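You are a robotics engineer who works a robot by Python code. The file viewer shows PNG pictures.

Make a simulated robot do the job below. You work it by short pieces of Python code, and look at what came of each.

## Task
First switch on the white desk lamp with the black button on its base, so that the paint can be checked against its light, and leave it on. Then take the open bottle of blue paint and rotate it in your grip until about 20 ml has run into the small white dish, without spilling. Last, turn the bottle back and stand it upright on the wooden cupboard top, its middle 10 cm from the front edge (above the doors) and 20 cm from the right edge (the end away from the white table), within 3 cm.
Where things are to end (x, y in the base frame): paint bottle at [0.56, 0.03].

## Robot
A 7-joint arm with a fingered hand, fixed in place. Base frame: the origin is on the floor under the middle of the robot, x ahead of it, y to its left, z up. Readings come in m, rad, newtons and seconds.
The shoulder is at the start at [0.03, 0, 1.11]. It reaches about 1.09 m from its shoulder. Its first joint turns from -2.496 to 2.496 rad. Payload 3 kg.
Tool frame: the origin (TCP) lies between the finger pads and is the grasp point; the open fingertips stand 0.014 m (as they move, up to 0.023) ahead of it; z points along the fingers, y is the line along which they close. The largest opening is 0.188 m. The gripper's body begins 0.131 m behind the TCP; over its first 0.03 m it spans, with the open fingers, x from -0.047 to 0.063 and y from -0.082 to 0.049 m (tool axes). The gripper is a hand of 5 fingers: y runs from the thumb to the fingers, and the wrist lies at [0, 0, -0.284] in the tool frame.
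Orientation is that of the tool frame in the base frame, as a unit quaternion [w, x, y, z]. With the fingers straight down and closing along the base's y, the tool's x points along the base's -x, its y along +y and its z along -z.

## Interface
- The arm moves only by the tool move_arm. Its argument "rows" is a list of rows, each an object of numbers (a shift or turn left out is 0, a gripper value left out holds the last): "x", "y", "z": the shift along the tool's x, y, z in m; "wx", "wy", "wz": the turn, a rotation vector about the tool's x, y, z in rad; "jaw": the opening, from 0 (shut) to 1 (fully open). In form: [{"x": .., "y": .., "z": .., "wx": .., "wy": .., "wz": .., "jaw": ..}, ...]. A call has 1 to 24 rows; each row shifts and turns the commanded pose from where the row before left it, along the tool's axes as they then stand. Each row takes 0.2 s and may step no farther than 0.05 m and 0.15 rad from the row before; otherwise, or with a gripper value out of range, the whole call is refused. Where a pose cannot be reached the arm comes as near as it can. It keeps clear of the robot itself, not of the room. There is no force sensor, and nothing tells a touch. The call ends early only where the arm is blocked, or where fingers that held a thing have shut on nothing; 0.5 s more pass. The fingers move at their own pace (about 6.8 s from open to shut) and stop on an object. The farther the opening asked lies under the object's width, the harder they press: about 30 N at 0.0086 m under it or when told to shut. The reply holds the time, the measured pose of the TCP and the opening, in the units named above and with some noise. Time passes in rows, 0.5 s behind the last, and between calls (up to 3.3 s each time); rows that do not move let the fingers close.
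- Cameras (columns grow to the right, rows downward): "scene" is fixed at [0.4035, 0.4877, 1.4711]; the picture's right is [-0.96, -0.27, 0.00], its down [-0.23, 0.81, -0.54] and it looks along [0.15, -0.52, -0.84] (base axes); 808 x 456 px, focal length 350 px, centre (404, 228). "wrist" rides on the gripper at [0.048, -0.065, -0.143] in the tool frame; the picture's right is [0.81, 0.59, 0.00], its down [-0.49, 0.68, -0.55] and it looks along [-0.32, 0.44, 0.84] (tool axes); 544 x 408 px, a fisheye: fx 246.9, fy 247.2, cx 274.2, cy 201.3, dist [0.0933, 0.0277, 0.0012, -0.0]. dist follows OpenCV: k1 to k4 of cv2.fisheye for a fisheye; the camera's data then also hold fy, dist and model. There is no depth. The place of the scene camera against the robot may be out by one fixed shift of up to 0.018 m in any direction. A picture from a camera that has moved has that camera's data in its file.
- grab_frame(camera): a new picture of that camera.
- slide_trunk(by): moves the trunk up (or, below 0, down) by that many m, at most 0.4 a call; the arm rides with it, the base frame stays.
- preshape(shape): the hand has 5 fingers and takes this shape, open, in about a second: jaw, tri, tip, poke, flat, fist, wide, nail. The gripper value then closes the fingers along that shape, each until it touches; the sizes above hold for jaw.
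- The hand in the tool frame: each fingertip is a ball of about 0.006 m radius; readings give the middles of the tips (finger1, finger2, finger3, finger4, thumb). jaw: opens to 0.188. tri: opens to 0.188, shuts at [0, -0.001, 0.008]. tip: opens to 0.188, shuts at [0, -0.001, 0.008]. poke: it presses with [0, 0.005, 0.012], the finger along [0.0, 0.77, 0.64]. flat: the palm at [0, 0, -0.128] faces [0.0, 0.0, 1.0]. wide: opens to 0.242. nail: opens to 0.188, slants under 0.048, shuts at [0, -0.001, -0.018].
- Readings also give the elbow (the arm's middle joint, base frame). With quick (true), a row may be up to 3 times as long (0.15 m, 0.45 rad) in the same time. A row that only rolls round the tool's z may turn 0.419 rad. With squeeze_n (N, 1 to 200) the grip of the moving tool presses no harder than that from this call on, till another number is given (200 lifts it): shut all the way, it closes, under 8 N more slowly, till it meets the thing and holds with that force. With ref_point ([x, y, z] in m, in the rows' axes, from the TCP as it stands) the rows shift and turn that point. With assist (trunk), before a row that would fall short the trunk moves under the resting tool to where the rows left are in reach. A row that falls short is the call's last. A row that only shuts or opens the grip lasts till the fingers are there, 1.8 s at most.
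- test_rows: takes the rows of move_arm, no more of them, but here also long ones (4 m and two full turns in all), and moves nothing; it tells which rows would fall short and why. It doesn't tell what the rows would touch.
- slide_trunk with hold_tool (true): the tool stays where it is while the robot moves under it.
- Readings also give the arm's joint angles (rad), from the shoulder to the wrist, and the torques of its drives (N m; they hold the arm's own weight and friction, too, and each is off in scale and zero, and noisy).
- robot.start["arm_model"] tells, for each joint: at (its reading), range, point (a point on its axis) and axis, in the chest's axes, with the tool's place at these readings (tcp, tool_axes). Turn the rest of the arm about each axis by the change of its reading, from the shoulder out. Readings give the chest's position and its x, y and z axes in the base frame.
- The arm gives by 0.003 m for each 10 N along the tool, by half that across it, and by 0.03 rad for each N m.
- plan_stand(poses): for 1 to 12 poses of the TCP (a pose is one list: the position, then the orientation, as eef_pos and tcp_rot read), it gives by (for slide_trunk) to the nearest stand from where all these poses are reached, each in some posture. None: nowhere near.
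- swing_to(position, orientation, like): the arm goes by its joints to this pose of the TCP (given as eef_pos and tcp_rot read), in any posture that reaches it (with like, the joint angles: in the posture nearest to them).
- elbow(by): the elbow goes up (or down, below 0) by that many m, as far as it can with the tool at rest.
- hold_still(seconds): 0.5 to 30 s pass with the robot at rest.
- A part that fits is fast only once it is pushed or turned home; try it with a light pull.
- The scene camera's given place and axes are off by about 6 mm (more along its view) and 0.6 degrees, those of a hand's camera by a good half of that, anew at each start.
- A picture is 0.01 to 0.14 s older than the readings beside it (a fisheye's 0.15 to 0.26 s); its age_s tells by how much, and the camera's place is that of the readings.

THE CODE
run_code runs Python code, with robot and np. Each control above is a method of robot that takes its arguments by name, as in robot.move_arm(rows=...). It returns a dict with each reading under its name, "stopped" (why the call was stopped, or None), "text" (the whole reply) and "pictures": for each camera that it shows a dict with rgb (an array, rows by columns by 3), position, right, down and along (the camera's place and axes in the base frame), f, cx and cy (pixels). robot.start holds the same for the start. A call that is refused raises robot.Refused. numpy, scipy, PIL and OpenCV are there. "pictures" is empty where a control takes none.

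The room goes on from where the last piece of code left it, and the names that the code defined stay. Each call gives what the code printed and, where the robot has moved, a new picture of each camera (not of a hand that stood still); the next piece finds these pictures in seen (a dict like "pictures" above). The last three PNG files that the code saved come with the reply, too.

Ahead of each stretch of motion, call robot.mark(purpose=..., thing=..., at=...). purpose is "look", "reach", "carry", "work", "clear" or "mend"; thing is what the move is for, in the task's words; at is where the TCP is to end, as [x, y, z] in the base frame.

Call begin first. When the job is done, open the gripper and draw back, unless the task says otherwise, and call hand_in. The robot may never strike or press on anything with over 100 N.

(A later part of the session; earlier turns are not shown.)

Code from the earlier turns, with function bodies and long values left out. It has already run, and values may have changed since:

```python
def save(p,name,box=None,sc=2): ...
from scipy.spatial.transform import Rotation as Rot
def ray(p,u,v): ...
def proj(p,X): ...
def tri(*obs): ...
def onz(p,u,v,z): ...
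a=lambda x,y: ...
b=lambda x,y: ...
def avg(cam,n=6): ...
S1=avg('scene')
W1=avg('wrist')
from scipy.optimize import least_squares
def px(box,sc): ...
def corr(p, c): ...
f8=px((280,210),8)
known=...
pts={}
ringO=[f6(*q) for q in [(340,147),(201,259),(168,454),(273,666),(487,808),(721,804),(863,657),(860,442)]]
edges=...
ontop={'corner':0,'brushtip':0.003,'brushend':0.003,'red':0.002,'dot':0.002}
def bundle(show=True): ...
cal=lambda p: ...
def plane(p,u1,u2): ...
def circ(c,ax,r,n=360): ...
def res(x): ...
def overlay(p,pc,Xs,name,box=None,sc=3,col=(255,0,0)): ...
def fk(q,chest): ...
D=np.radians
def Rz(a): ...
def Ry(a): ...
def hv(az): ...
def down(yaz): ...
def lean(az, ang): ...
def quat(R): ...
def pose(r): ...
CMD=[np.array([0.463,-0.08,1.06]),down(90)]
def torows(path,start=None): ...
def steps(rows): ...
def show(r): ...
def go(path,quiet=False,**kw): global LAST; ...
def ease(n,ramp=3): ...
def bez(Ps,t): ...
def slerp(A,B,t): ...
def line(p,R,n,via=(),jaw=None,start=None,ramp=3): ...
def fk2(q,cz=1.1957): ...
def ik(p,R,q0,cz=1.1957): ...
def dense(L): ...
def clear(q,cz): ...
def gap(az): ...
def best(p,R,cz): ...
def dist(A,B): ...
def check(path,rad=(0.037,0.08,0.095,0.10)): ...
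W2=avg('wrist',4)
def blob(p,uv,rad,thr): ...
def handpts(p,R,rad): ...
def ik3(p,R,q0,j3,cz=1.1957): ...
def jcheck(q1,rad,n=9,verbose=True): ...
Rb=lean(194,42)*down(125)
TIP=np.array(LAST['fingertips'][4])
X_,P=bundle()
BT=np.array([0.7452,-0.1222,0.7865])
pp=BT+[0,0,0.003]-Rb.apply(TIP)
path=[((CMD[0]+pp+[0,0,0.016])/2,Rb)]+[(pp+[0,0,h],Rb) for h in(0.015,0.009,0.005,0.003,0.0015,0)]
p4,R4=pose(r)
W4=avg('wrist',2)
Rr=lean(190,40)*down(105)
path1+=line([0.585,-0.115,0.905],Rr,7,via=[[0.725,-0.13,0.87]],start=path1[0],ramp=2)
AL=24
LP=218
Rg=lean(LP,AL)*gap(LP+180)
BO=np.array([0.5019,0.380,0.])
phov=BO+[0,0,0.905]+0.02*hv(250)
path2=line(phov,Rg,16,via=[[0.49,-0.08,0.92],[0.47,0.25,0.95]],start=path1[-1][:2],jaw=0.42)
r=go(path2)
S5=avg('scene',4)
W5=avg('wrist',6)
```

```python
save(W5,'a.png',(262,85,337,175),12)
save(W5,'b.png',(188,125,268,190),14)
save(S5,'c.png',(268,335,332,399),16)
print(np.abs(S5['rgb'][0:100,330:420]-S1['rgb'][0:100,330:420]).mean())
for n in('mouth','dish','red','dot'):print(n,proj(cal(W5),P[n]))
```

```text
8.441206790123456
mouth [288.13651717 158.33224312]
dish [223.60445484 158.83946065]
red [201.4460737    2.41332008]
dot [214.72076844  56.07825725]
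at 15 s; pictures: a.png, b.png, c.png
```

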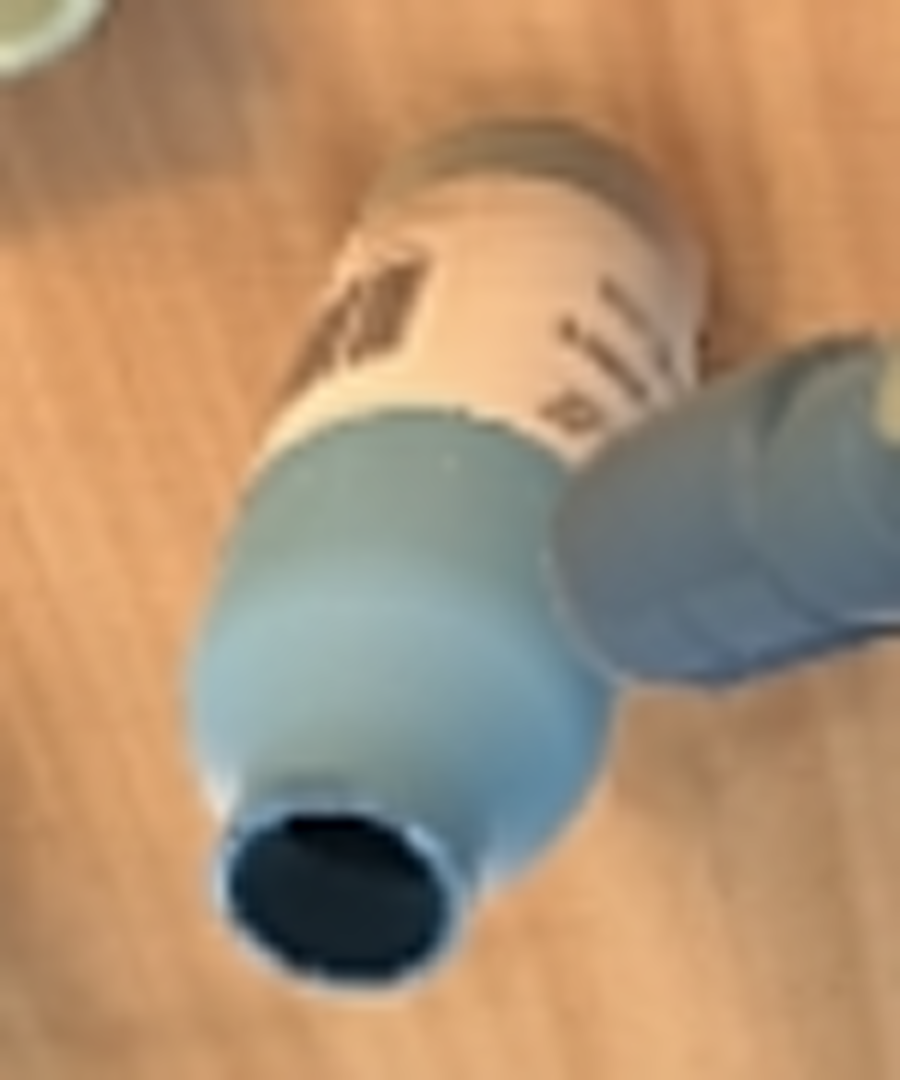

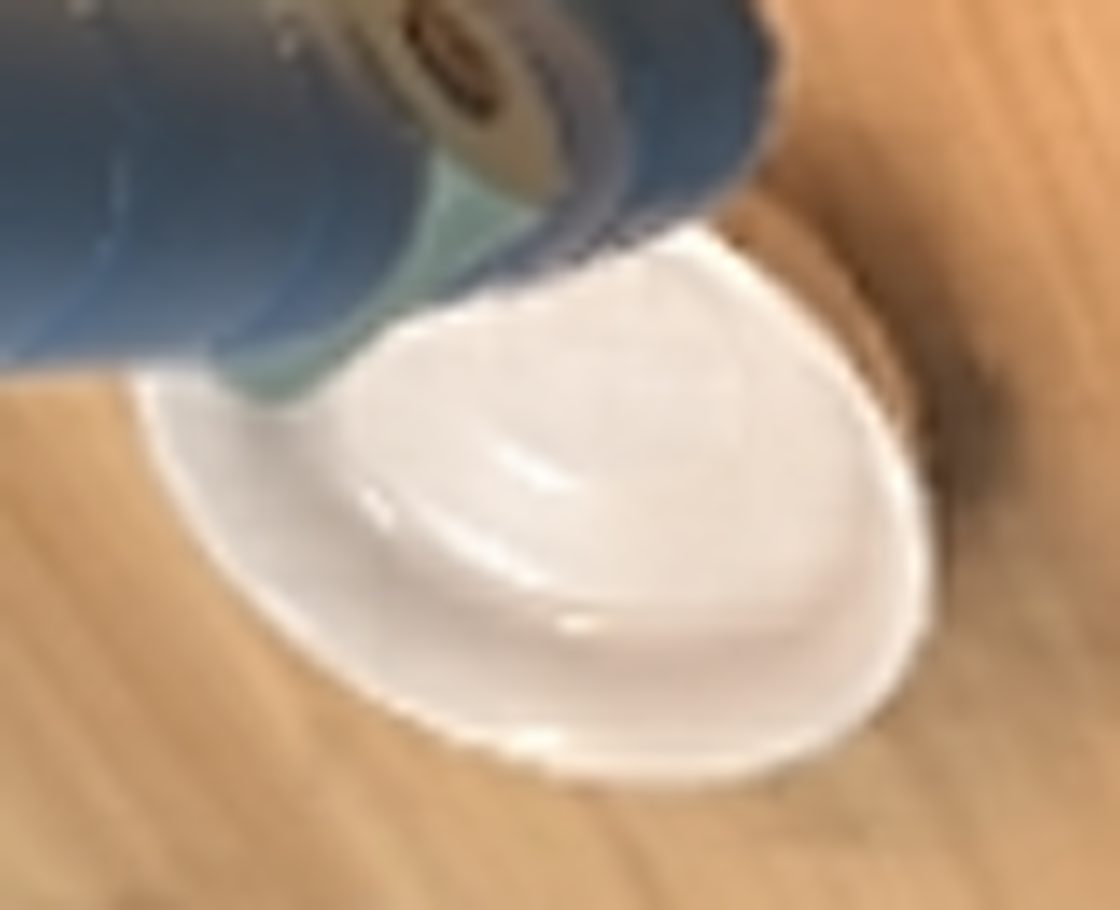

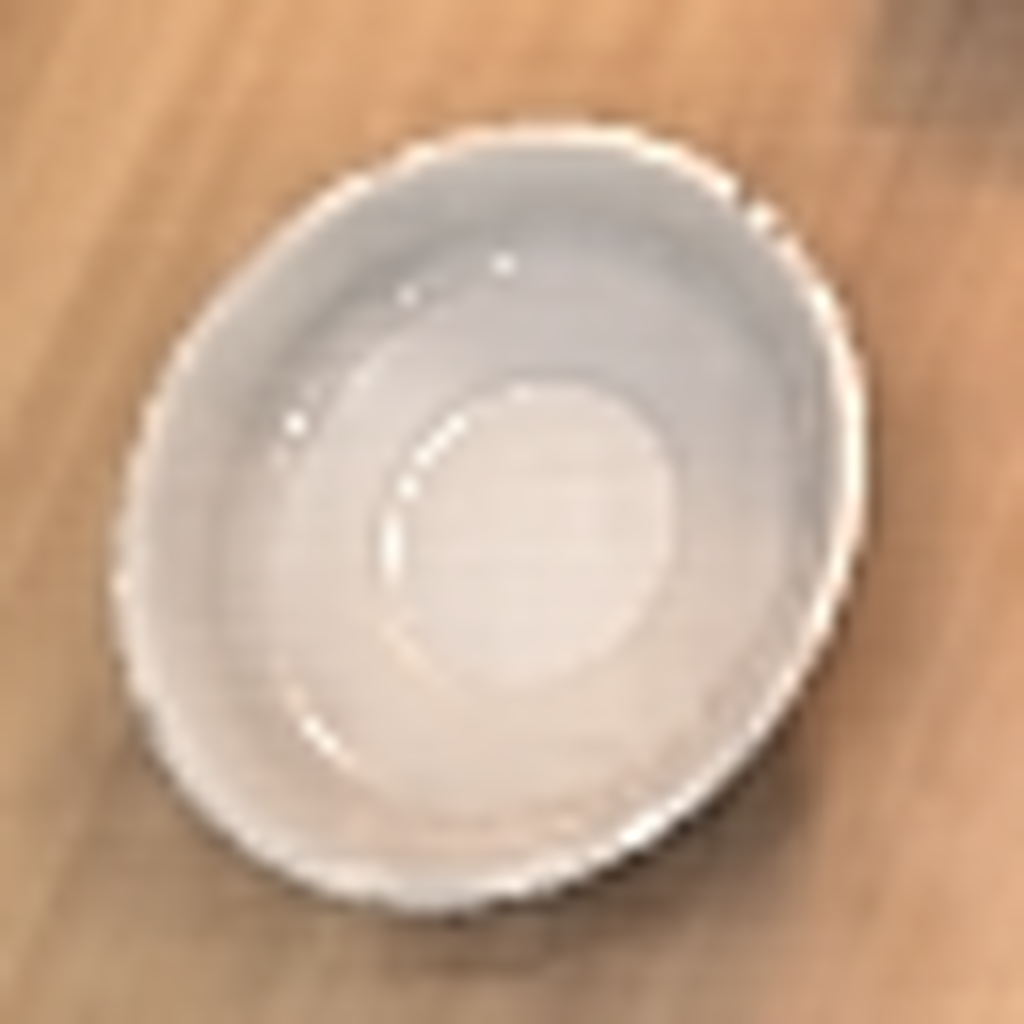

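```python
k12=px((262,85),12);k14=px((188,125),14);k16=px((268,335),16)
pts['mouth'].append((W5,k12(338,897)));pts['dot'].append((W5,b(543,146)))
circs={'rim':[(S1,k16(*q)) for q in [(112,570),(133,450),(200,325),(320,205),(440,140),(560,121),(680,148),(800,260),(866,430),(838,600),(760,735),(640,843),(520,896),(420,910),(290,877),(170,775)]]+
 [(W5,k14(*q)) for q in [(130,385),(175,505),(270,620),(400,715),(560,775),(680,786),(820,752),(905,670),(936,570),(905,440),(830,335),(710,230)]]+
 [(W1,f8(*q)) for q in [(318,695),(345,650),(420,615),(490,612),(540,632),(553,667),(520,715),(450,747),(390,751),(335,728)]]}
cinit={'rim':[0.62,0.425,0.788,0.042]}
pts.pop('dish')
def bundle(show=True):
    names=list(pts);cn=list(circs)
    views=[]
    for p in [o[0] for n in names for o in pts[n]]+[o[0] for n in cn for o in circs[n]]:
        if p.get('model')=='fisheye' and not any(p is v for v in views):views.append(p)
    i1=18+3*len(names);i2=i1+4*len(cn)
    def res(x):
        cache={id(S1):corr(S1,x[:6])}
        for i,v in enumerate(views):cache[id(v)]=corr(v,x[6:12]+x[i2+6*i:i2+6*i+6])
        C=lambda p:cache[id(p)];r=[]
        r+=list(x[:3]/0.012)+list(x[3:6]/0.008)+list(x[6:9]/0.003)+list(x[9:12]/0.006)+list((x[i2:].reshape(-1,6)/[.0007,.0007,.0007,.002,.002,.002]).ravel())
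        for p,X,uv,sg in known: r+=list((proj(C(p),X)-uv)/sg)
        rr,zz,ph=x[12:15]
        for i,q in enumerate(ringO):
            t=ph+i*np.pi/5;r+=list((proj(C(S1),[rr*np.cos(t),rr*np.sin(t),zz])-q)/0.5)
        zt,xf,yr=x[15:18]
        for p,uv in edges['front']:
            o,d=ray(C(p),*uv);r.append(((o+d*(zt-o[2])/d[2])[0]-xf)/0.0015)
        for p,uv in edges['right']:
            o,d=ray(C(p),*uv);r.append(((o+d*(zt-o[2])/d[2])[1]-yr)/0.002)
        r+=[(xf-.46)/.004,(yr+.17)/.004]
        for i,n in enumerate(names):
            X=x[18+3*i:21+3*i]
            for p,uv in pts[n]: r+=list((proj(C(p),X)-uv)/0.7)
            if n in ontop: r.append((X[2]-zt-ontop[n])/0.002)
        for i,n in enumerate(cn):
            c=x[i1+4*i:i1+4*i+4]
            for p,uv in circs[n]:
                o,d=ray(C(p),*uv);X=o+d*(c[2]-o[2])/d[2];X=c[:3]+(X-c[:3])*c[3]/np.linalg.norm(X-c[:3])
                T=np.cross([0,0,1],X-c[:3]);u0=proj(C(p),X);t=proj(C(p),X+T*1e-3)-u0;t/=np.linalg.norm(t);e=u0-uv
                r.append((t[0]*e[1]-t[1]*e[0])/0.7)
        return np.array(r)
    x0=np.r_[X_[:18],np.concatenate([tri(*[(cal(p),*uv) for p,uv in pts[n]])[0] for n in names]),np.concatenate([cinit[n] for n in cn]),np.zeros(6*len(views))]
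    o=least_squares(res,x0,x_scale=0.01);x=o.x
    out={n:x[18+3*i:21+3*i] for i,n in enumerate(names)};out.update({n:x[i1+4*i:i1+4*i+4] for i,n in enumerate(cn)})
    for i,v in enumerate(views):v['own']=x[i2+6*i:i2+6*i+6]
    print('cost',o.cost,'n',len(o.fun)-len(x),'max',np.abs(o.fun).max());print(x[:6].round(4),x[6:12].round(4),x[12:18].round(4))
    sd=np.sqrt(np.diag(np.linalg.inv(o.jac.T@o.jac)));print('sd top',sd[15])
    for n in out:print(n,out[n].round(4))
    print('sd circles',sd[i1:i2].round(4))
    return x,out
X_,P=bundle()
cal=lambda p:corr(p,X_[6:12]+p.get('own',0) if p.get('model')=='fisheye' else X_[:6])
Sc=cal(S1);M=P['mouth'];ZT=X_[15]
bprof=[(0,0.0175),(0.008,0.0175),(0.05,0.0175),(0.07,0.0175),(0.081,0.009),(M[2]-ZT,0.009)]
overlay(W5,cal(W5),np.vstack([circ([M[0],M[1],ZT+h],[0,0,1],r_,70) for h,r_ in bprof]),'a.png',(262,85,337,175),12)
```

```text
cost 14.560710019006157 n 114 max 1.427816779641276
[-0.0005  0.0125  0.0062 -0.0038 -0.0015 -0.005 ] [-0.0028  0.0006 -0.0033  0.0062  0.0006  0.0026] [ 0.1997  0.2636 -0.959   0.7626  0.4593 -0.1719]
sd top 0.0016465637242550017
corner [ 0.4602 -0.1724  0.762 ]
cap [0.5111 0.0201 0.776 ]
brushtip [0.7535 0.1311 0.7679]
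brushend [0.7071 0.35   0.7647]
jar [0.763  0.4314 0.8404]
sponge [0.5711 0.1299 0.7878]
mouth [0.5017 0.3811 0.8524]
red [0.5687 0.2471 0.7645]
dot [0.5802 0.3022 0.7646]
button [ 0.7459 -0.1226  0.784 ]
bcorner [ 0.9018 -0.1718  0.7624]
rim [0.6213 0.4251 0.7874 0.0421]
sd circles [0.0014 0.0013 0.002  0.0003]
at 15 s; pictures: a.png
```

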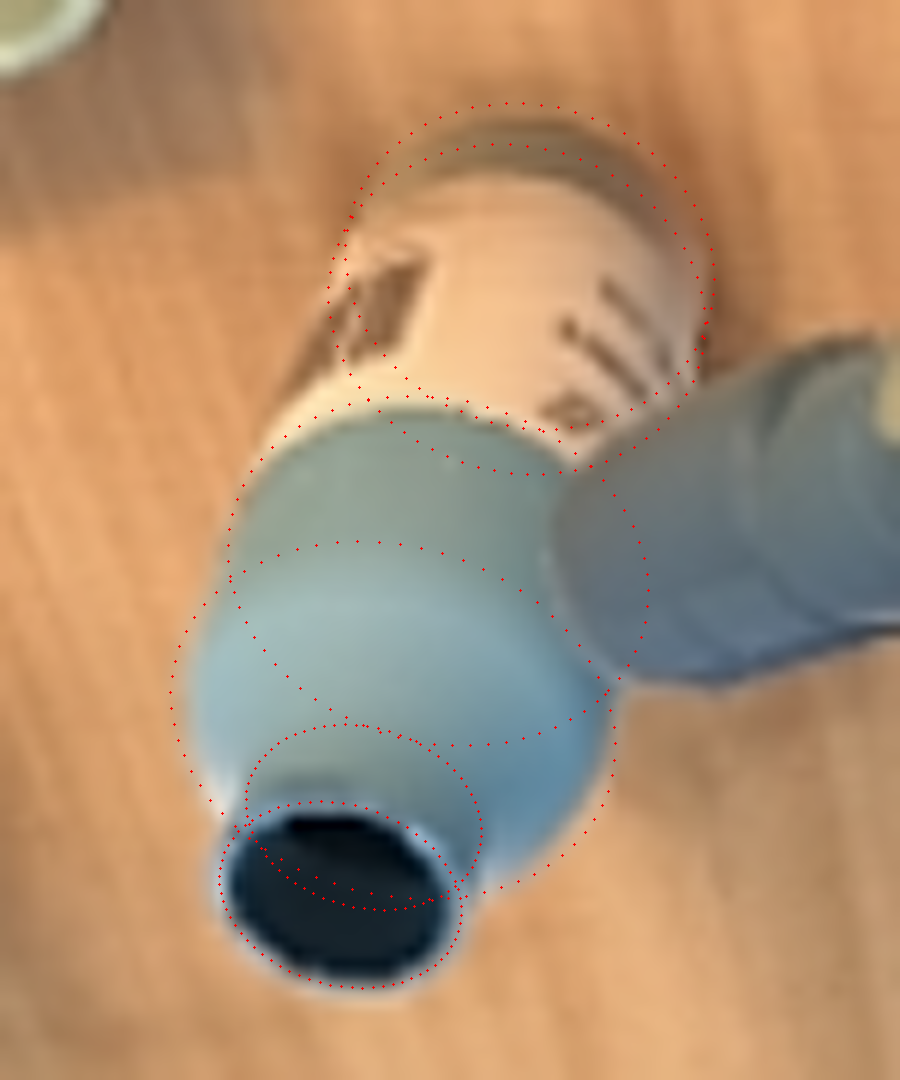

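```python
G=np.array([0.5014,0.3812,0.8065]);TC=np.array([0,0,0.008])
pg=G-Rg.apply(TC)
path=line(pg,Rg,7,via=[pg+[0,0,0.075],pg+[0,0,0.04]],ramp=2)
path=[(w[0],w[1],j) for w,j in zip(path,[.42,.42,.39,.36,.33,.30,.27])]
for w in path:print((w[0]+Rg.apply(TC)-G).round(4))
robot.mark(purpose='reach',thing='bottle of blue paint',at=pg.round(3).tolist())
r=go(path)
p6,R6=pose(r)
assert not r['stopped'] and np.linalg.norm(p6-pg)<0.004
W6=avg('wrist',3)
bprof=[(0,0.0166),(0.05,0.0166),(0.07,0.0166),(M[2]-ZT,0.0093)]
overlay(W6,cal(W6),np.vstack([circ([M[0],M[1],ZT+h],[0,0,1],r_,70) for h,r_ in bprof]),'a.png',(180,100,370,310),5)
for t in r['fingertips']:
    X=p6+R6.apply(t);print(np.linalg.norm((X-G)[:2]).round(4),(X[2]-ZT).round(4))
```

```text
[-0.0029 -0.0139  0.0868]
[-0.0016 -0.0076  0.0757]
[-0.0007 -0.0036  0.0622]
[-0.0003 -0.0013  0.0464]
[-0.0001 -0.0003  0.0288]
[-0.     -0.      0.0099]
[0. 0. 0.]
time: 16.9
eef_pos: [0.4997, 0.3798, 0.814]
tcp_rot: [0.185, -0.171, 0.963, 0.097]
grip_width: 0.049
shape: jaw
fingertips: [[0.0292, -0.0097, 0.008], [0.0179, 0.025, 0.0069], [-0.0184, 0.0249, 0.0076], [-0.0299, -0.0104, 0.0073], [-0.0004, -0.0323, 0.0081]]
joint angles: [-0.679, 0.4, -0.007, 0.389, 0.246, -0.01, -1.475]
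joint torques: [-0.41, -14.04, 0.08, -0.97, -0.18, -0.29, 0.06]
elbow: [0.3329, 0.2515, 1.2918]
joints allow a turn about the tool's z of: [4.538, -4.887]
trunk travel left (down, up): [-0.219, 0.271]
chest position: [-0.0004, -0.0011, 1.1966]
chest axes: [[1.0, 0.0, 0.0001], [0.0, 1.0, 0.0], [-0.0001, 0.0, 1.0]]
err [0.0009 0.0006 0.0002] [-0.06 -0.19  0.1 ]
0.027 0.0315
0.0303 0.0412
0.0299 0.0547
0.0306 0.0551
0.0319 0.0402
at 17 s; pictures: scene, wrist, a.png
```

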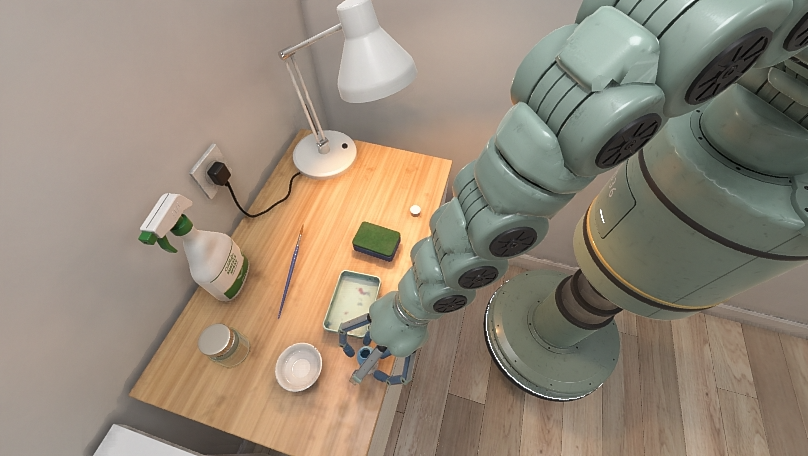

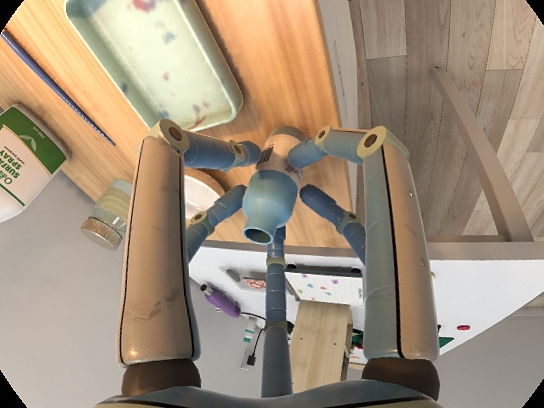

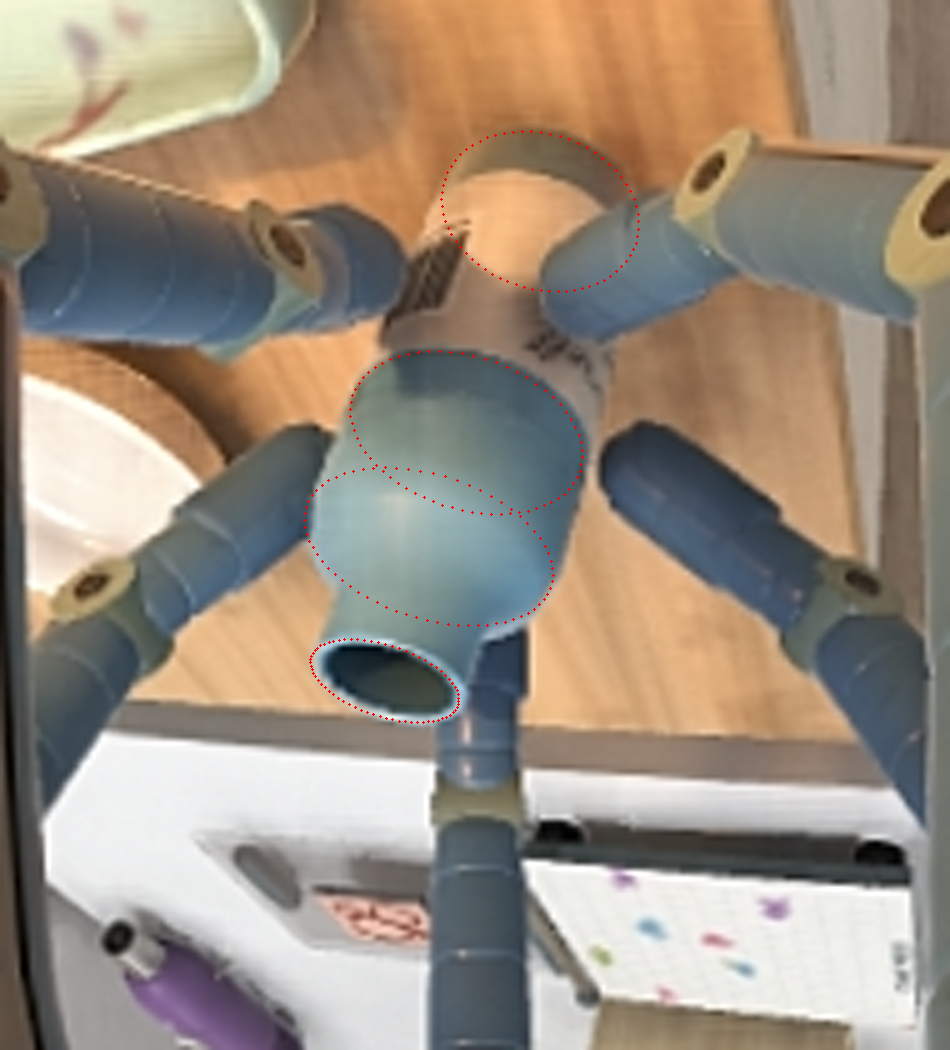

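```python
pc=CMD[0]-0.0012*hv(38)
r=go([(pc,Rg,0.0),(pc,Rg,0.0),(pc,Rg,0.0),(pc,Rg,0.0)],squeeze_n=7.5)
p7,R7=pose(r)
W7=avg('wrist',3)
overlay(W7,cal(W7),np.vstack([circ([M[0],M[1],ZT+h],[0,0,1],r_,70) for h,r_ in bprof]),'a.png',(180,100,370,310),5)
for t in r['fingertips']:
    X=p7+R7.apply(t);print(np.linalg.norm((X-G)[:2]).round(4),(X[2]-ZT).round(4))
print(robot.grab_frame(camera='wrist')['text'])
```

```text
time: 18.2
eef_pos: [0.4978, 0.3791, 0.8143]
tcp_rot: [0.185, -0.171, 0.963, 0.097]
grip_width: 0.0305
shape: jaw
fingertips: [[0.0193, -0.0067, 0.0087], [0.011, 0.0157, 0.007], [-0.0115, 0.0169, 0.0075], [-0.0213, -0.0069, 0.0085], [0.0, -0.0198, 0.0068]]
joint angles: [-0.682, 0.398, -0.005, 0.391, 0.244, -0.012, -1.475]
joint torques: [0.44, -14.77, -0.44, -1.09, -0.04, -0.45, 0.11]
elbow: [0.3374, 0.2512, 1.2918]
joints allow a turn about the tool's z of: [4.538, -4.887]
trunk travel left (down, up): [-0.219, 0.271]
chest position: [-0.0003, -0.0011, 1.1966]
chest axes: [[1.0, 0.0, 0.0], [0.0, 1.0, 0.0], [0.0, 0.0, 1.0]]
err [-0.0001  0.0006  0.0005] [-0.06 -0.19  0.1 ]
0.0192 0.0354
0.0199 0.043
0.0189 0.0514
0.0203 0.0514
0.0196 0.043
taken
at 18 s; pictures: scene, wrist, a.png
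```

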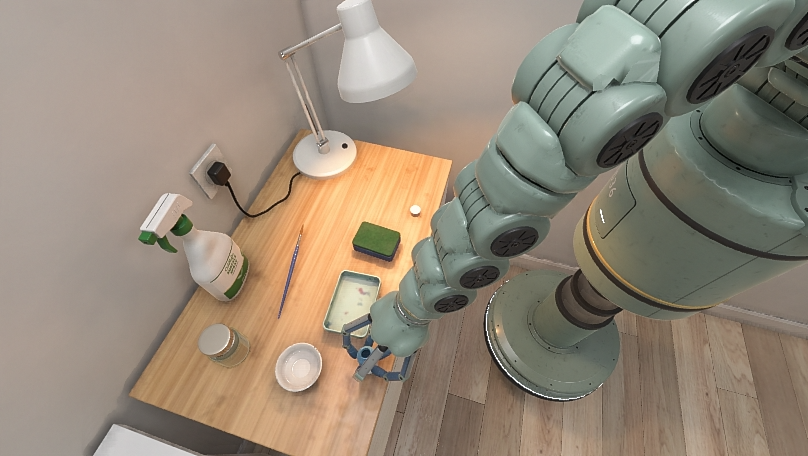

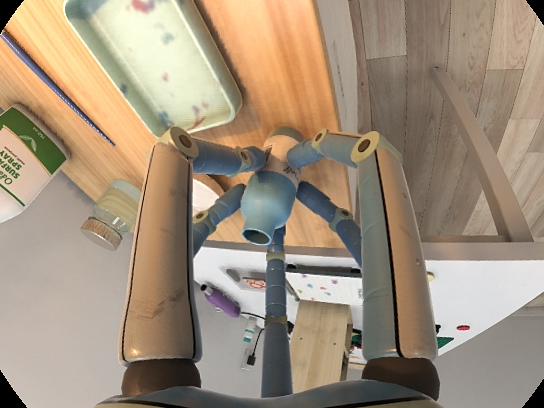

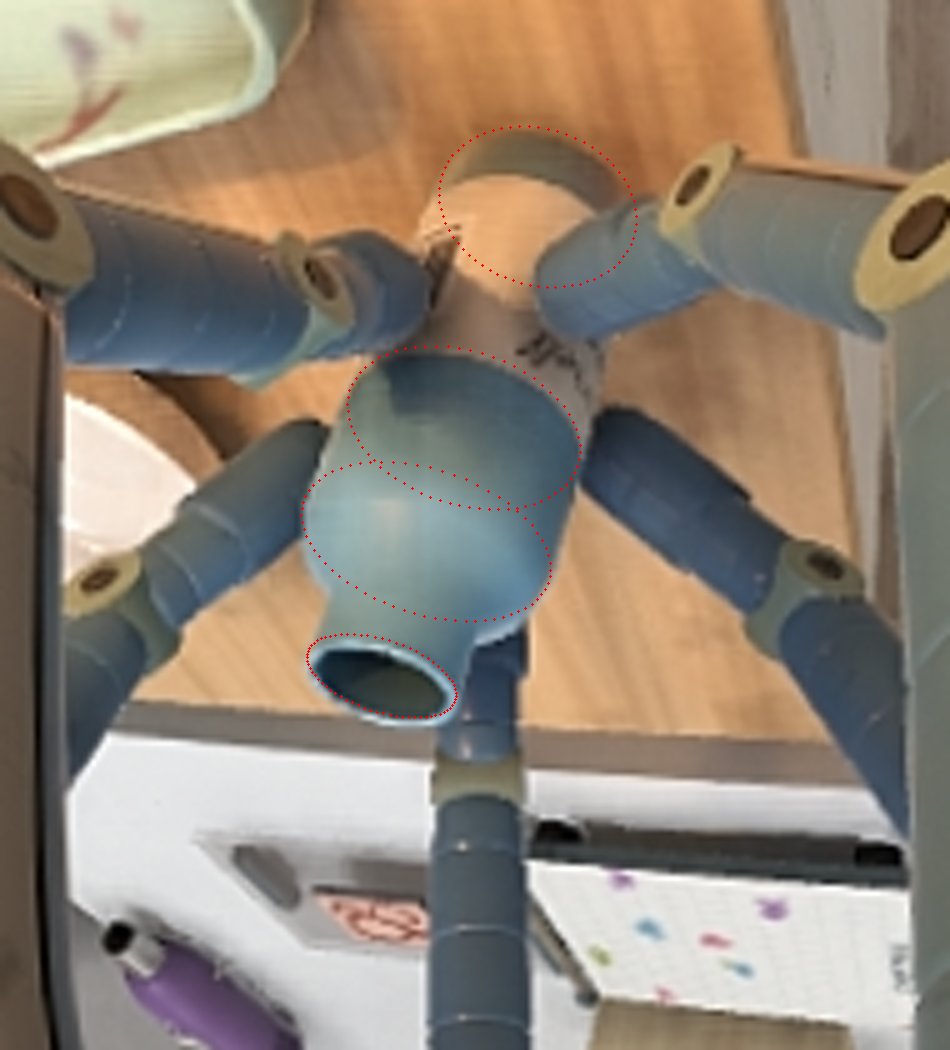

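```python
HB=M[2]-ZT
Bt=R7.inv().apply(np.array([M[0],M[1],ZT])-p7);At=R7.inv().apply([0,0,1.]);Mt=Bt+HB*At
Dt=R7.inv().apply(hv(38))  # side of the bottle that goes down in the pour
Lt=Mt+0.0085*Dt
print(HB,Bt,At,Mt,Lt)
# capacity against tilt
gx,gy,gz=np.meshgrid(np.arange(-.017,.017,.0004),np.arange(-.017,.017,.0004),np.arange(0.002,HB,.0004),indexing='ij')
rin=np.interp(gz,[0,0.068,0.072,0.076,0.081,HB],[.0156,.0156,.0148,.012,.0082,.0082]);ins=np.hypot(gx,gy)<rin
bx,bz=gx[ins],gz[ins]
def cap(th,head=0):
    t=D(th);return float(((bz-HB)*np.cos(t)-(bx-.0082)*np.sin(t)<head).sum()*0.0004**3*1e6)
print([(t,round(cap(t),1),round(cap(t,0.003),1)) for t in range(0,111,5)])
def fitc(pc,uvs,cxy=None,z=None):
    def f(x):
        c=np.array([*(cxy if cxy is not None else x[2:4])]);zz=x[1] if z is None else z
        return [np.linalg.norm((o+d*(zz-o[2])/d[2])[:2]-c)-x[0] for o,d in (ray(pc,*uv) for uv in uvs)]
    o=least_squares(f,[0.02,0.775,0.62,0.425],x_scale=0.01);return o.x.round(4),np.abs(o.fun).max().round(4)
rimfit=fitc(Sc,[q[1] for q in circs['rim'][:16]],z=P['rim'][2]);print(rimfit);DC=rimfit[0][2:4]
print('floor',fitc(Sc,[k16(*q) for q in [(385,540),(405,470),(460,410),(540,377),(620,392),(665,440),(678,510),(660,590),(600,660),(520,693),(450,680),(398,620)]],cxy=DC))
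print('knee',fitc(Sc,[k16(*q) for q in [(235,560),(275,410),(380,290),(540,228),(680,250),(780,350),(810,480),(775,640),(660,780),(500,840),(350,800),(260,700)]],cxy=DC))
g=S1['rgb'][335:399,268:332].mean(2);save(np.repeat(np.clip((g-140)*3,0,255)[...,None],3,2),'a.png',None,16)
overlay(W1,cal(W1),np.vstack([circ([*P['rim'][:2],ZT+h],[0,0,1],r_,60) for h,r_ in [(0,0.02),(0.008,0.034),(0.025,0.042)]]),'b.png',(314,274,356,310),26)
save(W2,'c.png',(292,320,336,354),24)
```

```text
0.08982546379750533 [ 0.01611492 -0.00594707  0.04895544] [-0.38938899  0.12352186 -0.91275329] [-0.01886212  0.00514834 -0.03303305] [-0.02624554  0.00753125 -0.02956074]
[(0, 59.4, 59.4), (5, 59.2, 59.4), (10, 59.1, 59.4), (15, 58.9, 59.4), (20, 58.8, 59.3), (25, 58.6, 59.2), (30, 58.4, 59.0), (35, 58.1, 58.9), (40, 57.7, 58.7), (45, 56.9, 58.4), (50, 55.9, 57.7), (55, 54.5, 56.7), (60, 52.7, 55.4), (65, 50.1, 53.5), (70, 46.2, 50.6), (75, 39.8, 45.8), (80, 30.1, 37.3), (85, 19.7, 27.0), (90, 10.6, 16.8), (95, 2.9, 7.9), (100, 0.7, 2.9), (105, 0.1, 1.2), (110, 0.0, 0.5)]
(array([ 0.042 , -4.6244,  0.6214,  0.4251]), np.float64(0.0007))
floor (array([0.0172, 0.7693, 0.62  , 0.425 ]), np.float64(0.0005))
knee (array([0.0333, 0.7734, 0.62  , 0.425 ]), np.float64(0.0007))
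at 18 s; pictures: a.png, b.png, c.png
```

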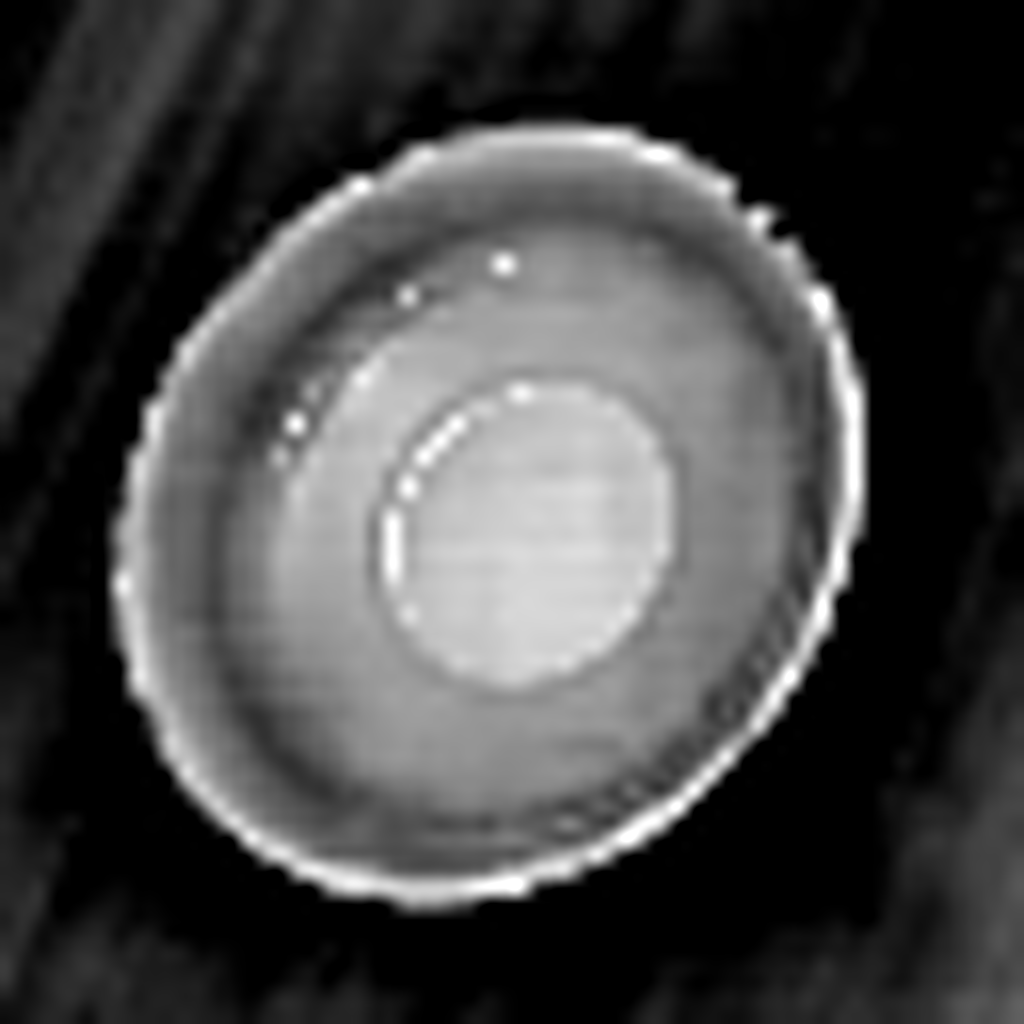

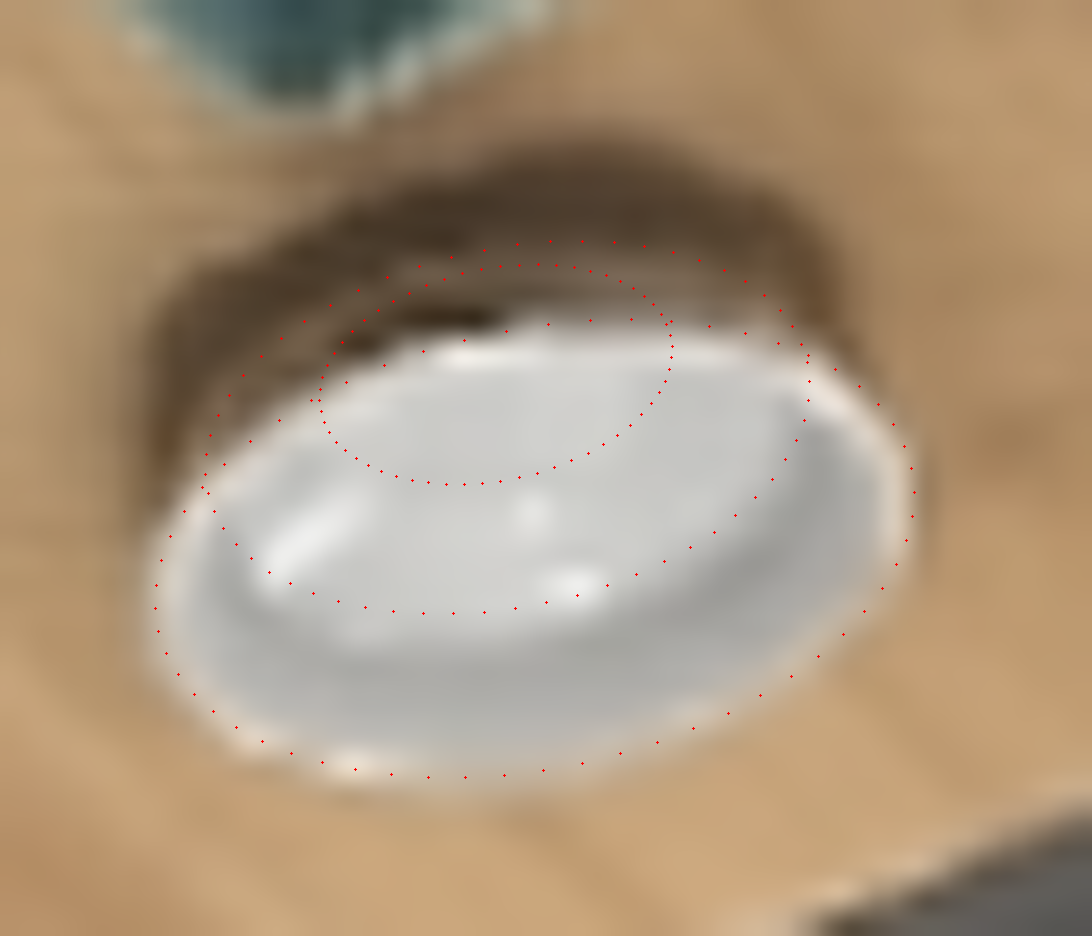

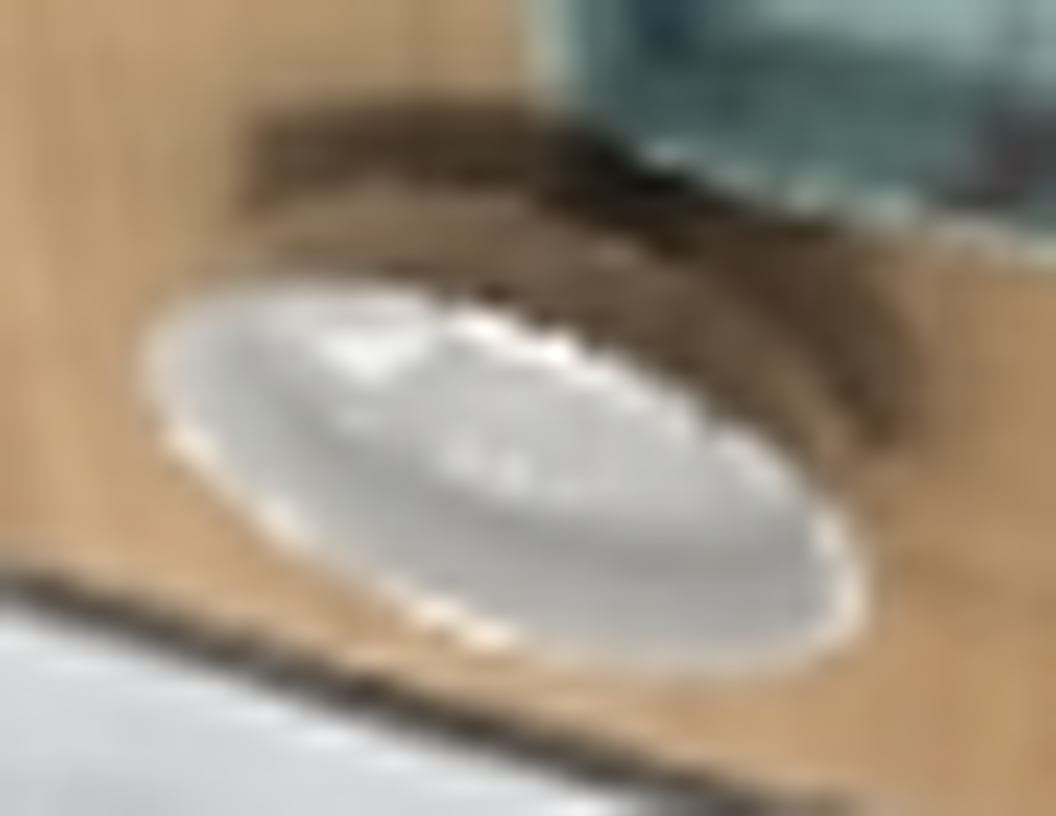

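```python
PH=222;DCx=np.array([DC[0],DC[1],0]);ZR=P['rim'][2]
def Rp(th):return lean(PH,th)*Rz(D(PH-360-38))*Rg
def bottlepts(p,R):return p+R.apply(np.vstack([circ(Bt+h*At,At,float(np.interp(h,[0,.07,.081,1],[.0166,.0166,.0093,.0093])),24) for h in np.linspace(0,HB,16)]))
dishpts=circ(DCx+[0,0,ZR],[0,0,1],0.0415,120)
jarpts=np.vstack([circ([0.763,0.431,z],[0,0,1],0.031,40) for z in np.linspace(0.77,0.842,8)])
RAD=(0.037,0.069,0.05,0.02)
def pourpose(th,zl):
    R=Rp(th);return DCx-0.011*hv(PH)+[0,0,zl]-R.apply(Lt),R
def cl(p,R):
    B=bottlepts(p,R);H=handpts(p,R,RAD)
    return np.round([dist(B,dishpts),B[:,2].min()-ZT,dist(H,dishpts)-0.008,dist(np.vstack([B,H]),jarpts)],3)
ZL=lambda th:float(np.interp(th,[40,48,60,70,80,90,100],[0.853,0.847,0.837,0.829,0.824,0.824,0.826]))
for th in(48,55,60,65,70,75,80,85,90,100):print(th,ZL(th),cl(*pourpose(th,ZL(th))))
p48,R48=pourpose(48,ZL(48))
m0=CMD[0]+CMD[1].apply(Mt);m1=p48+R48.apply(Mt)
rv=(CMD[1].inv()*R48).as_rotvec();print(rv,np.linalg.norm(rv))
w=np.r_[0,0,0.3,0.6,np.ones(20),0.7,0.35];fr=np.cumsum(w)/w.sum();N=len(w)
tt=np.r_[ease(18,4),np.ones(N-18)]
carry=[]
for i in range(N):
    R=CMD[1]*Rot.from_rotvec(rv*fr[i]);m=bez([m0,m0,m1,m1],tt[i])
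    m[2]=np.interp(i,[0,1,2,3,4,5,7,12,N-1],[m0[2]+.005,m0[2]+.015,m0[2]+.026,m0[2]+.034,m0[2]+.039,m0[2]+.042,m0[2]+.043,m0[2]+.038,m1[2]])
    carry.append((m-R.apply(Mt),R));print(i,m.round(3),round(np.degrees(np.arccos(R.apply(At)[2])),1),cl(*carry[-1]))
print(steps(torows(carry)))
test=carry[1::2]+[pourpose(t,ZL(t)) for t in(55,62,69,76,83,90,97)]
print(robot.test_rows(rows=torows(test))['text'])
```

```text
48 0.847 [0.016 0.018 0.022 0.044]
55 0.8411666666666666 [0.019 0.021 0.019 0.045]
60 0.837 [0.02  0.023 0.018 0.044]
65 0.833 [0.02  0.025 0.017 0.044]
70 0.829 [0.021 0.028 0.016 0.044]
75 0.8265 [0.022 0.033 0.016 0.043]
80 0.824 [0.023 0.038 0.016 0.043]
85 0.824 [0.026 0.046 0.017 0.043]
90 0.824 [0.029 0.053 0.016 0.043]
100 0.826 [0.035 0.06  0.013 0.044]
[0.01350761 0.04157215 3.07750688] 3.0778172927114427
0 [0.502 0.38  0.857] 0.2 [0.07  0.004 0.068 0.203]
1 [0.503 0.381 0.867] 0.2 [0.069 0.014 0.072 0.203]
2 [0.506 0.382 0.878] 1.2 [0.066 0.025 0.076 0.203]
3 [0.512 0.385 0.886] 3.1 [0.061 0.033 0.077 0.199]
4 [0.52  0.388 0.891] 6.4 [0.054 0.037 0.075 0.194]
5 [0.53  0.392 0.894] 9.6 [0.046 0.04  0.071 0.187]
6 [0.542 0.397 0.894] 12.8 [0.035 0.041 0.065 0.178]
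7 [0.555 0.403 0.895] 15.9 [0.026 0.041 0.061 0.166]
8 [0.568 0.408 0.894] 19.0 [0.019 0.041 0.055 0.15 ]
9 [0.581 0.414 0.893] 22.0 [0.016 0.041 0.05  0.135]
10 [0.594 0.419 0.892] 24.9 [0.017 0.041 0.048 0.12 ]
11 [0.605 0.424 0.891] 27.7 [0.017 0.041 0.048 0.107]
12 [0.616 0.429 0.89 ] 30.4 [0.018 0.041 0.049 0.096]
13 [0.624 0.432 0.887] 32.9 [0.015 0.04  0.048 0.086]
14 [0.63  0.435 0.884] 35.3 [0.016 0.039 0.046 0.078]
15 [0.633 0.436 0.881] 37.5 [0.018 0.038 0.044 0.074]
16 [0.634 0.436 0.879] 39.5 [0.021 0.036 0.043 0.072]
17 [0.634 0.436 0.876] 41.4 [0.022 0.035 0.042 0.071]
18 [0.634 0.436 0.873] 43.0 [0.023 0.034 0.039 0.071]
19 [0.634 0.436 0.87 ] 44.5 [0.023 0.032 0.037 0.067]
20 [0.634 0.436 0.867] 45.7 [0.023 0.03  0.034 0.061]
21 [0.634 0.436 0.865] 46.6 [0.022 0.028 0.032 0.055]
22 [0.634 0.436 0.862] 47.4 [0.022 0.026 0.029 0.05 ]
23 [0.634 0.436 0.859] 47.9 [0.02  0.024 0.027 0.047]
24 [0.634 0.436 0.856] 48.1 [0.018 0.021 0.025 0.045]
25 [0.634 0.436 0.853] 48.1 [0.016 0.018 0.022 0.044]
(26, np.float64(0.0159), np.float64(0.1402))
would fall short: row 13, 18, 19, 20 (row 13: joint 2 at its end (1 is at the shoulder); short by 0.004 m and 0.052 rad; another posture of the arm reaches the last pose; with assist the robot looks for a place from which the rows are in reach)
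fingertips at the last pose, as now bent (base frame): [[0.667, 0.466, 0.861], [0.676, 0.448, 0.846], [0.667, 0.448, 0.825], [0.65, 0.468, 0.823], [0.651, 0.476, 0.847]]
at 18 s; pictures: scene, wrist
```

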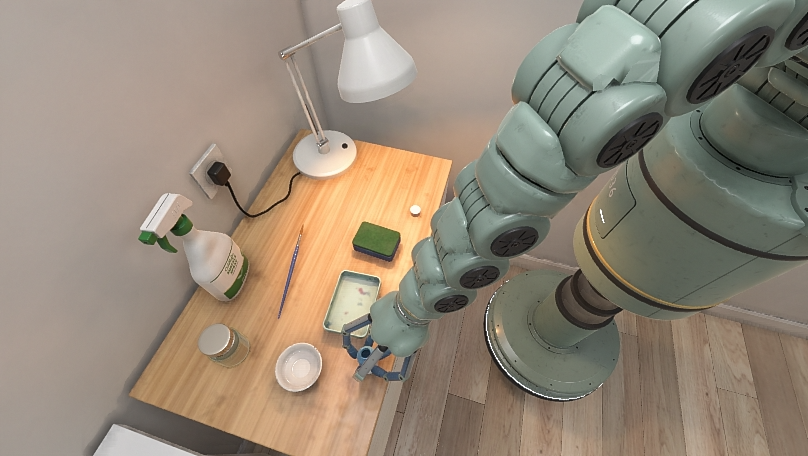

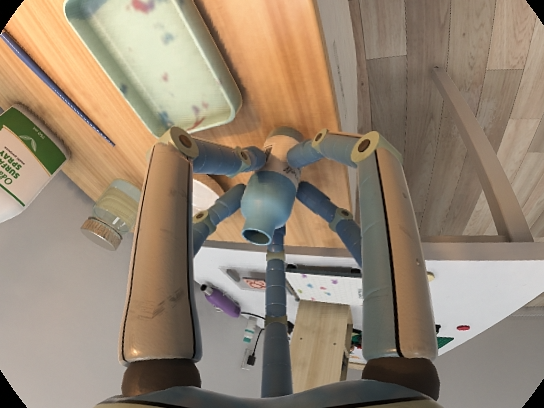

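```python
for cz in(1.196,1.10,1.04,0.99):
    print(cz)
    q=np.array([-0.65,0.5,0,0.2,0,0.1,1.7])
    for th in(48,55,62,70,78,86,95):
        q,e=ik(*pourpose(th,ZL(th)),q,cz);print(' ',th,q.round(2),round(e,2))
    Rpl=Rz(D(175-LP))*Rg
    q,e=ik(np.array([0.56,0.03,ZT])-Rpl.apply(Bt),Rpl,np.array([0,0.3,0,0.4,0,0,-1.3]),cz);print('  place',q.round(2),round(e,2),clear(q,cz))
print(robot.plan_stand(poses=[list(p)+quat(R) for p,R in [pourpose(t,ZL(t)) for t in(48,62,76,90,97)]])['text'])
```

```text
1.196
  48 [-0.61  0.64  0.   -0.08  0.06  0.37  1.74] 0.2
  55 [-0.48  0.55 -0.08  0.1   0.06  0.19  1.75] 0.0
  62 [-0.38  0.53 -0.15  0.17  0.13  0.08  1.71] 0.0
  70 [-0.23  0.53 -0.25  0.21  0.11 -0.03  1.77] 0.0
  78 [-0.19  0.54 -0.28  0.24  0.07 -0.12  1.82] 0.0
  86 [-0.19  0.55 -0.27  0.27  0.03 -0.21  1.82] 0.0
  95 [-0.19  0.58 -0.26  0.27 -0.02 -0.3   1.8 ] 0.0
  place [-0.09  0.36 -0.04  0.49  0.21 -0.1  -1.22] 0.0 0.099
1.1
  48 [-0.61  0.53  0.    0.01  0.06  0.36  1.74] 0.0
  55 [-0.6   0.47  0.    0.15  0.12  0.21  1.67] 0.0
  62 [-0.56  0.44 -0.02  0.22  0.31  0.1   1.49] 0.0
  70 [-1.15  0.45  0.43  0.21  0.87  0.08  0.59] 0.01
  78 [-1.46  0.5   0.63  0.16  1.37  0.13  0.15] 0.0
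  86 [-1.41  0.49  0.63  0.22  2.03  0.17 -0.59] 0.0
  95 [-1.4   0.51  0.63  0.25  2.3   0.26 -0.83] 0.0
  place [-0.08  0.26 -0.06  0.51  0.19 -0.04 -1.17] 0.0 0.099
1.04
  48 [-0.61  0.5   0.    0.01  0.06  0.4   1.75] 0.01
  55 [-0.61  0.43  0.01  0.15  0.1   0.24  1.69] 0.0
  62 [-0.62  0.4   0.02  0.23  0.22  0.13  1.55] 0.0
  70 [-0.96  0.38  0.32  0.26  0.54  0.05  0.92] 0.0
  78 [-1.39  0.4   0.63  0.2   1.07  0.08  0.2 ] 0.0
  86 [-1.31  0.39  0.63  0.26  2.07  0.12 -0.9 ] 0.01
  95 [-1.25  0.4   0.63  0.3   2.28  0.22 -1.15] 0.0
  place [-0.08  0.21 -0.07  0.51  0.15  0.02 -1.13] 0.0 0.099
0.99
  48 [-0.61  0.5   0.   -0.04  0.05  0.46  1.76] 0.01
  55 [-0.62  0.41  0.02  0.13  0.08  0.28  1.7 ] 0.0
  62 [-0.64  0.37  0.04  0.22  0.16  0.16  1.6 ] 0.0
  70 [-0.8   0.35  0.19  0.29  0.32  0.06  1.25] 0.0
  78 [-1.32  0.33  0.6   0.23  0.57  0.05  0.58] 0.0
  86 [-1.26  0.32  0.63  0.28  2.17  0.08 -1.12] 0.01
  95 [-1.18  0.34  0.63  0.33  2.32  0.19 -1.34] 0.0
  place [-0.07  0.17 -0.07  0.5   0.11  0.07 -1.1 ] 0.0 0.099
by: -0.1
at 18 s; pictures: scene, wrist
```

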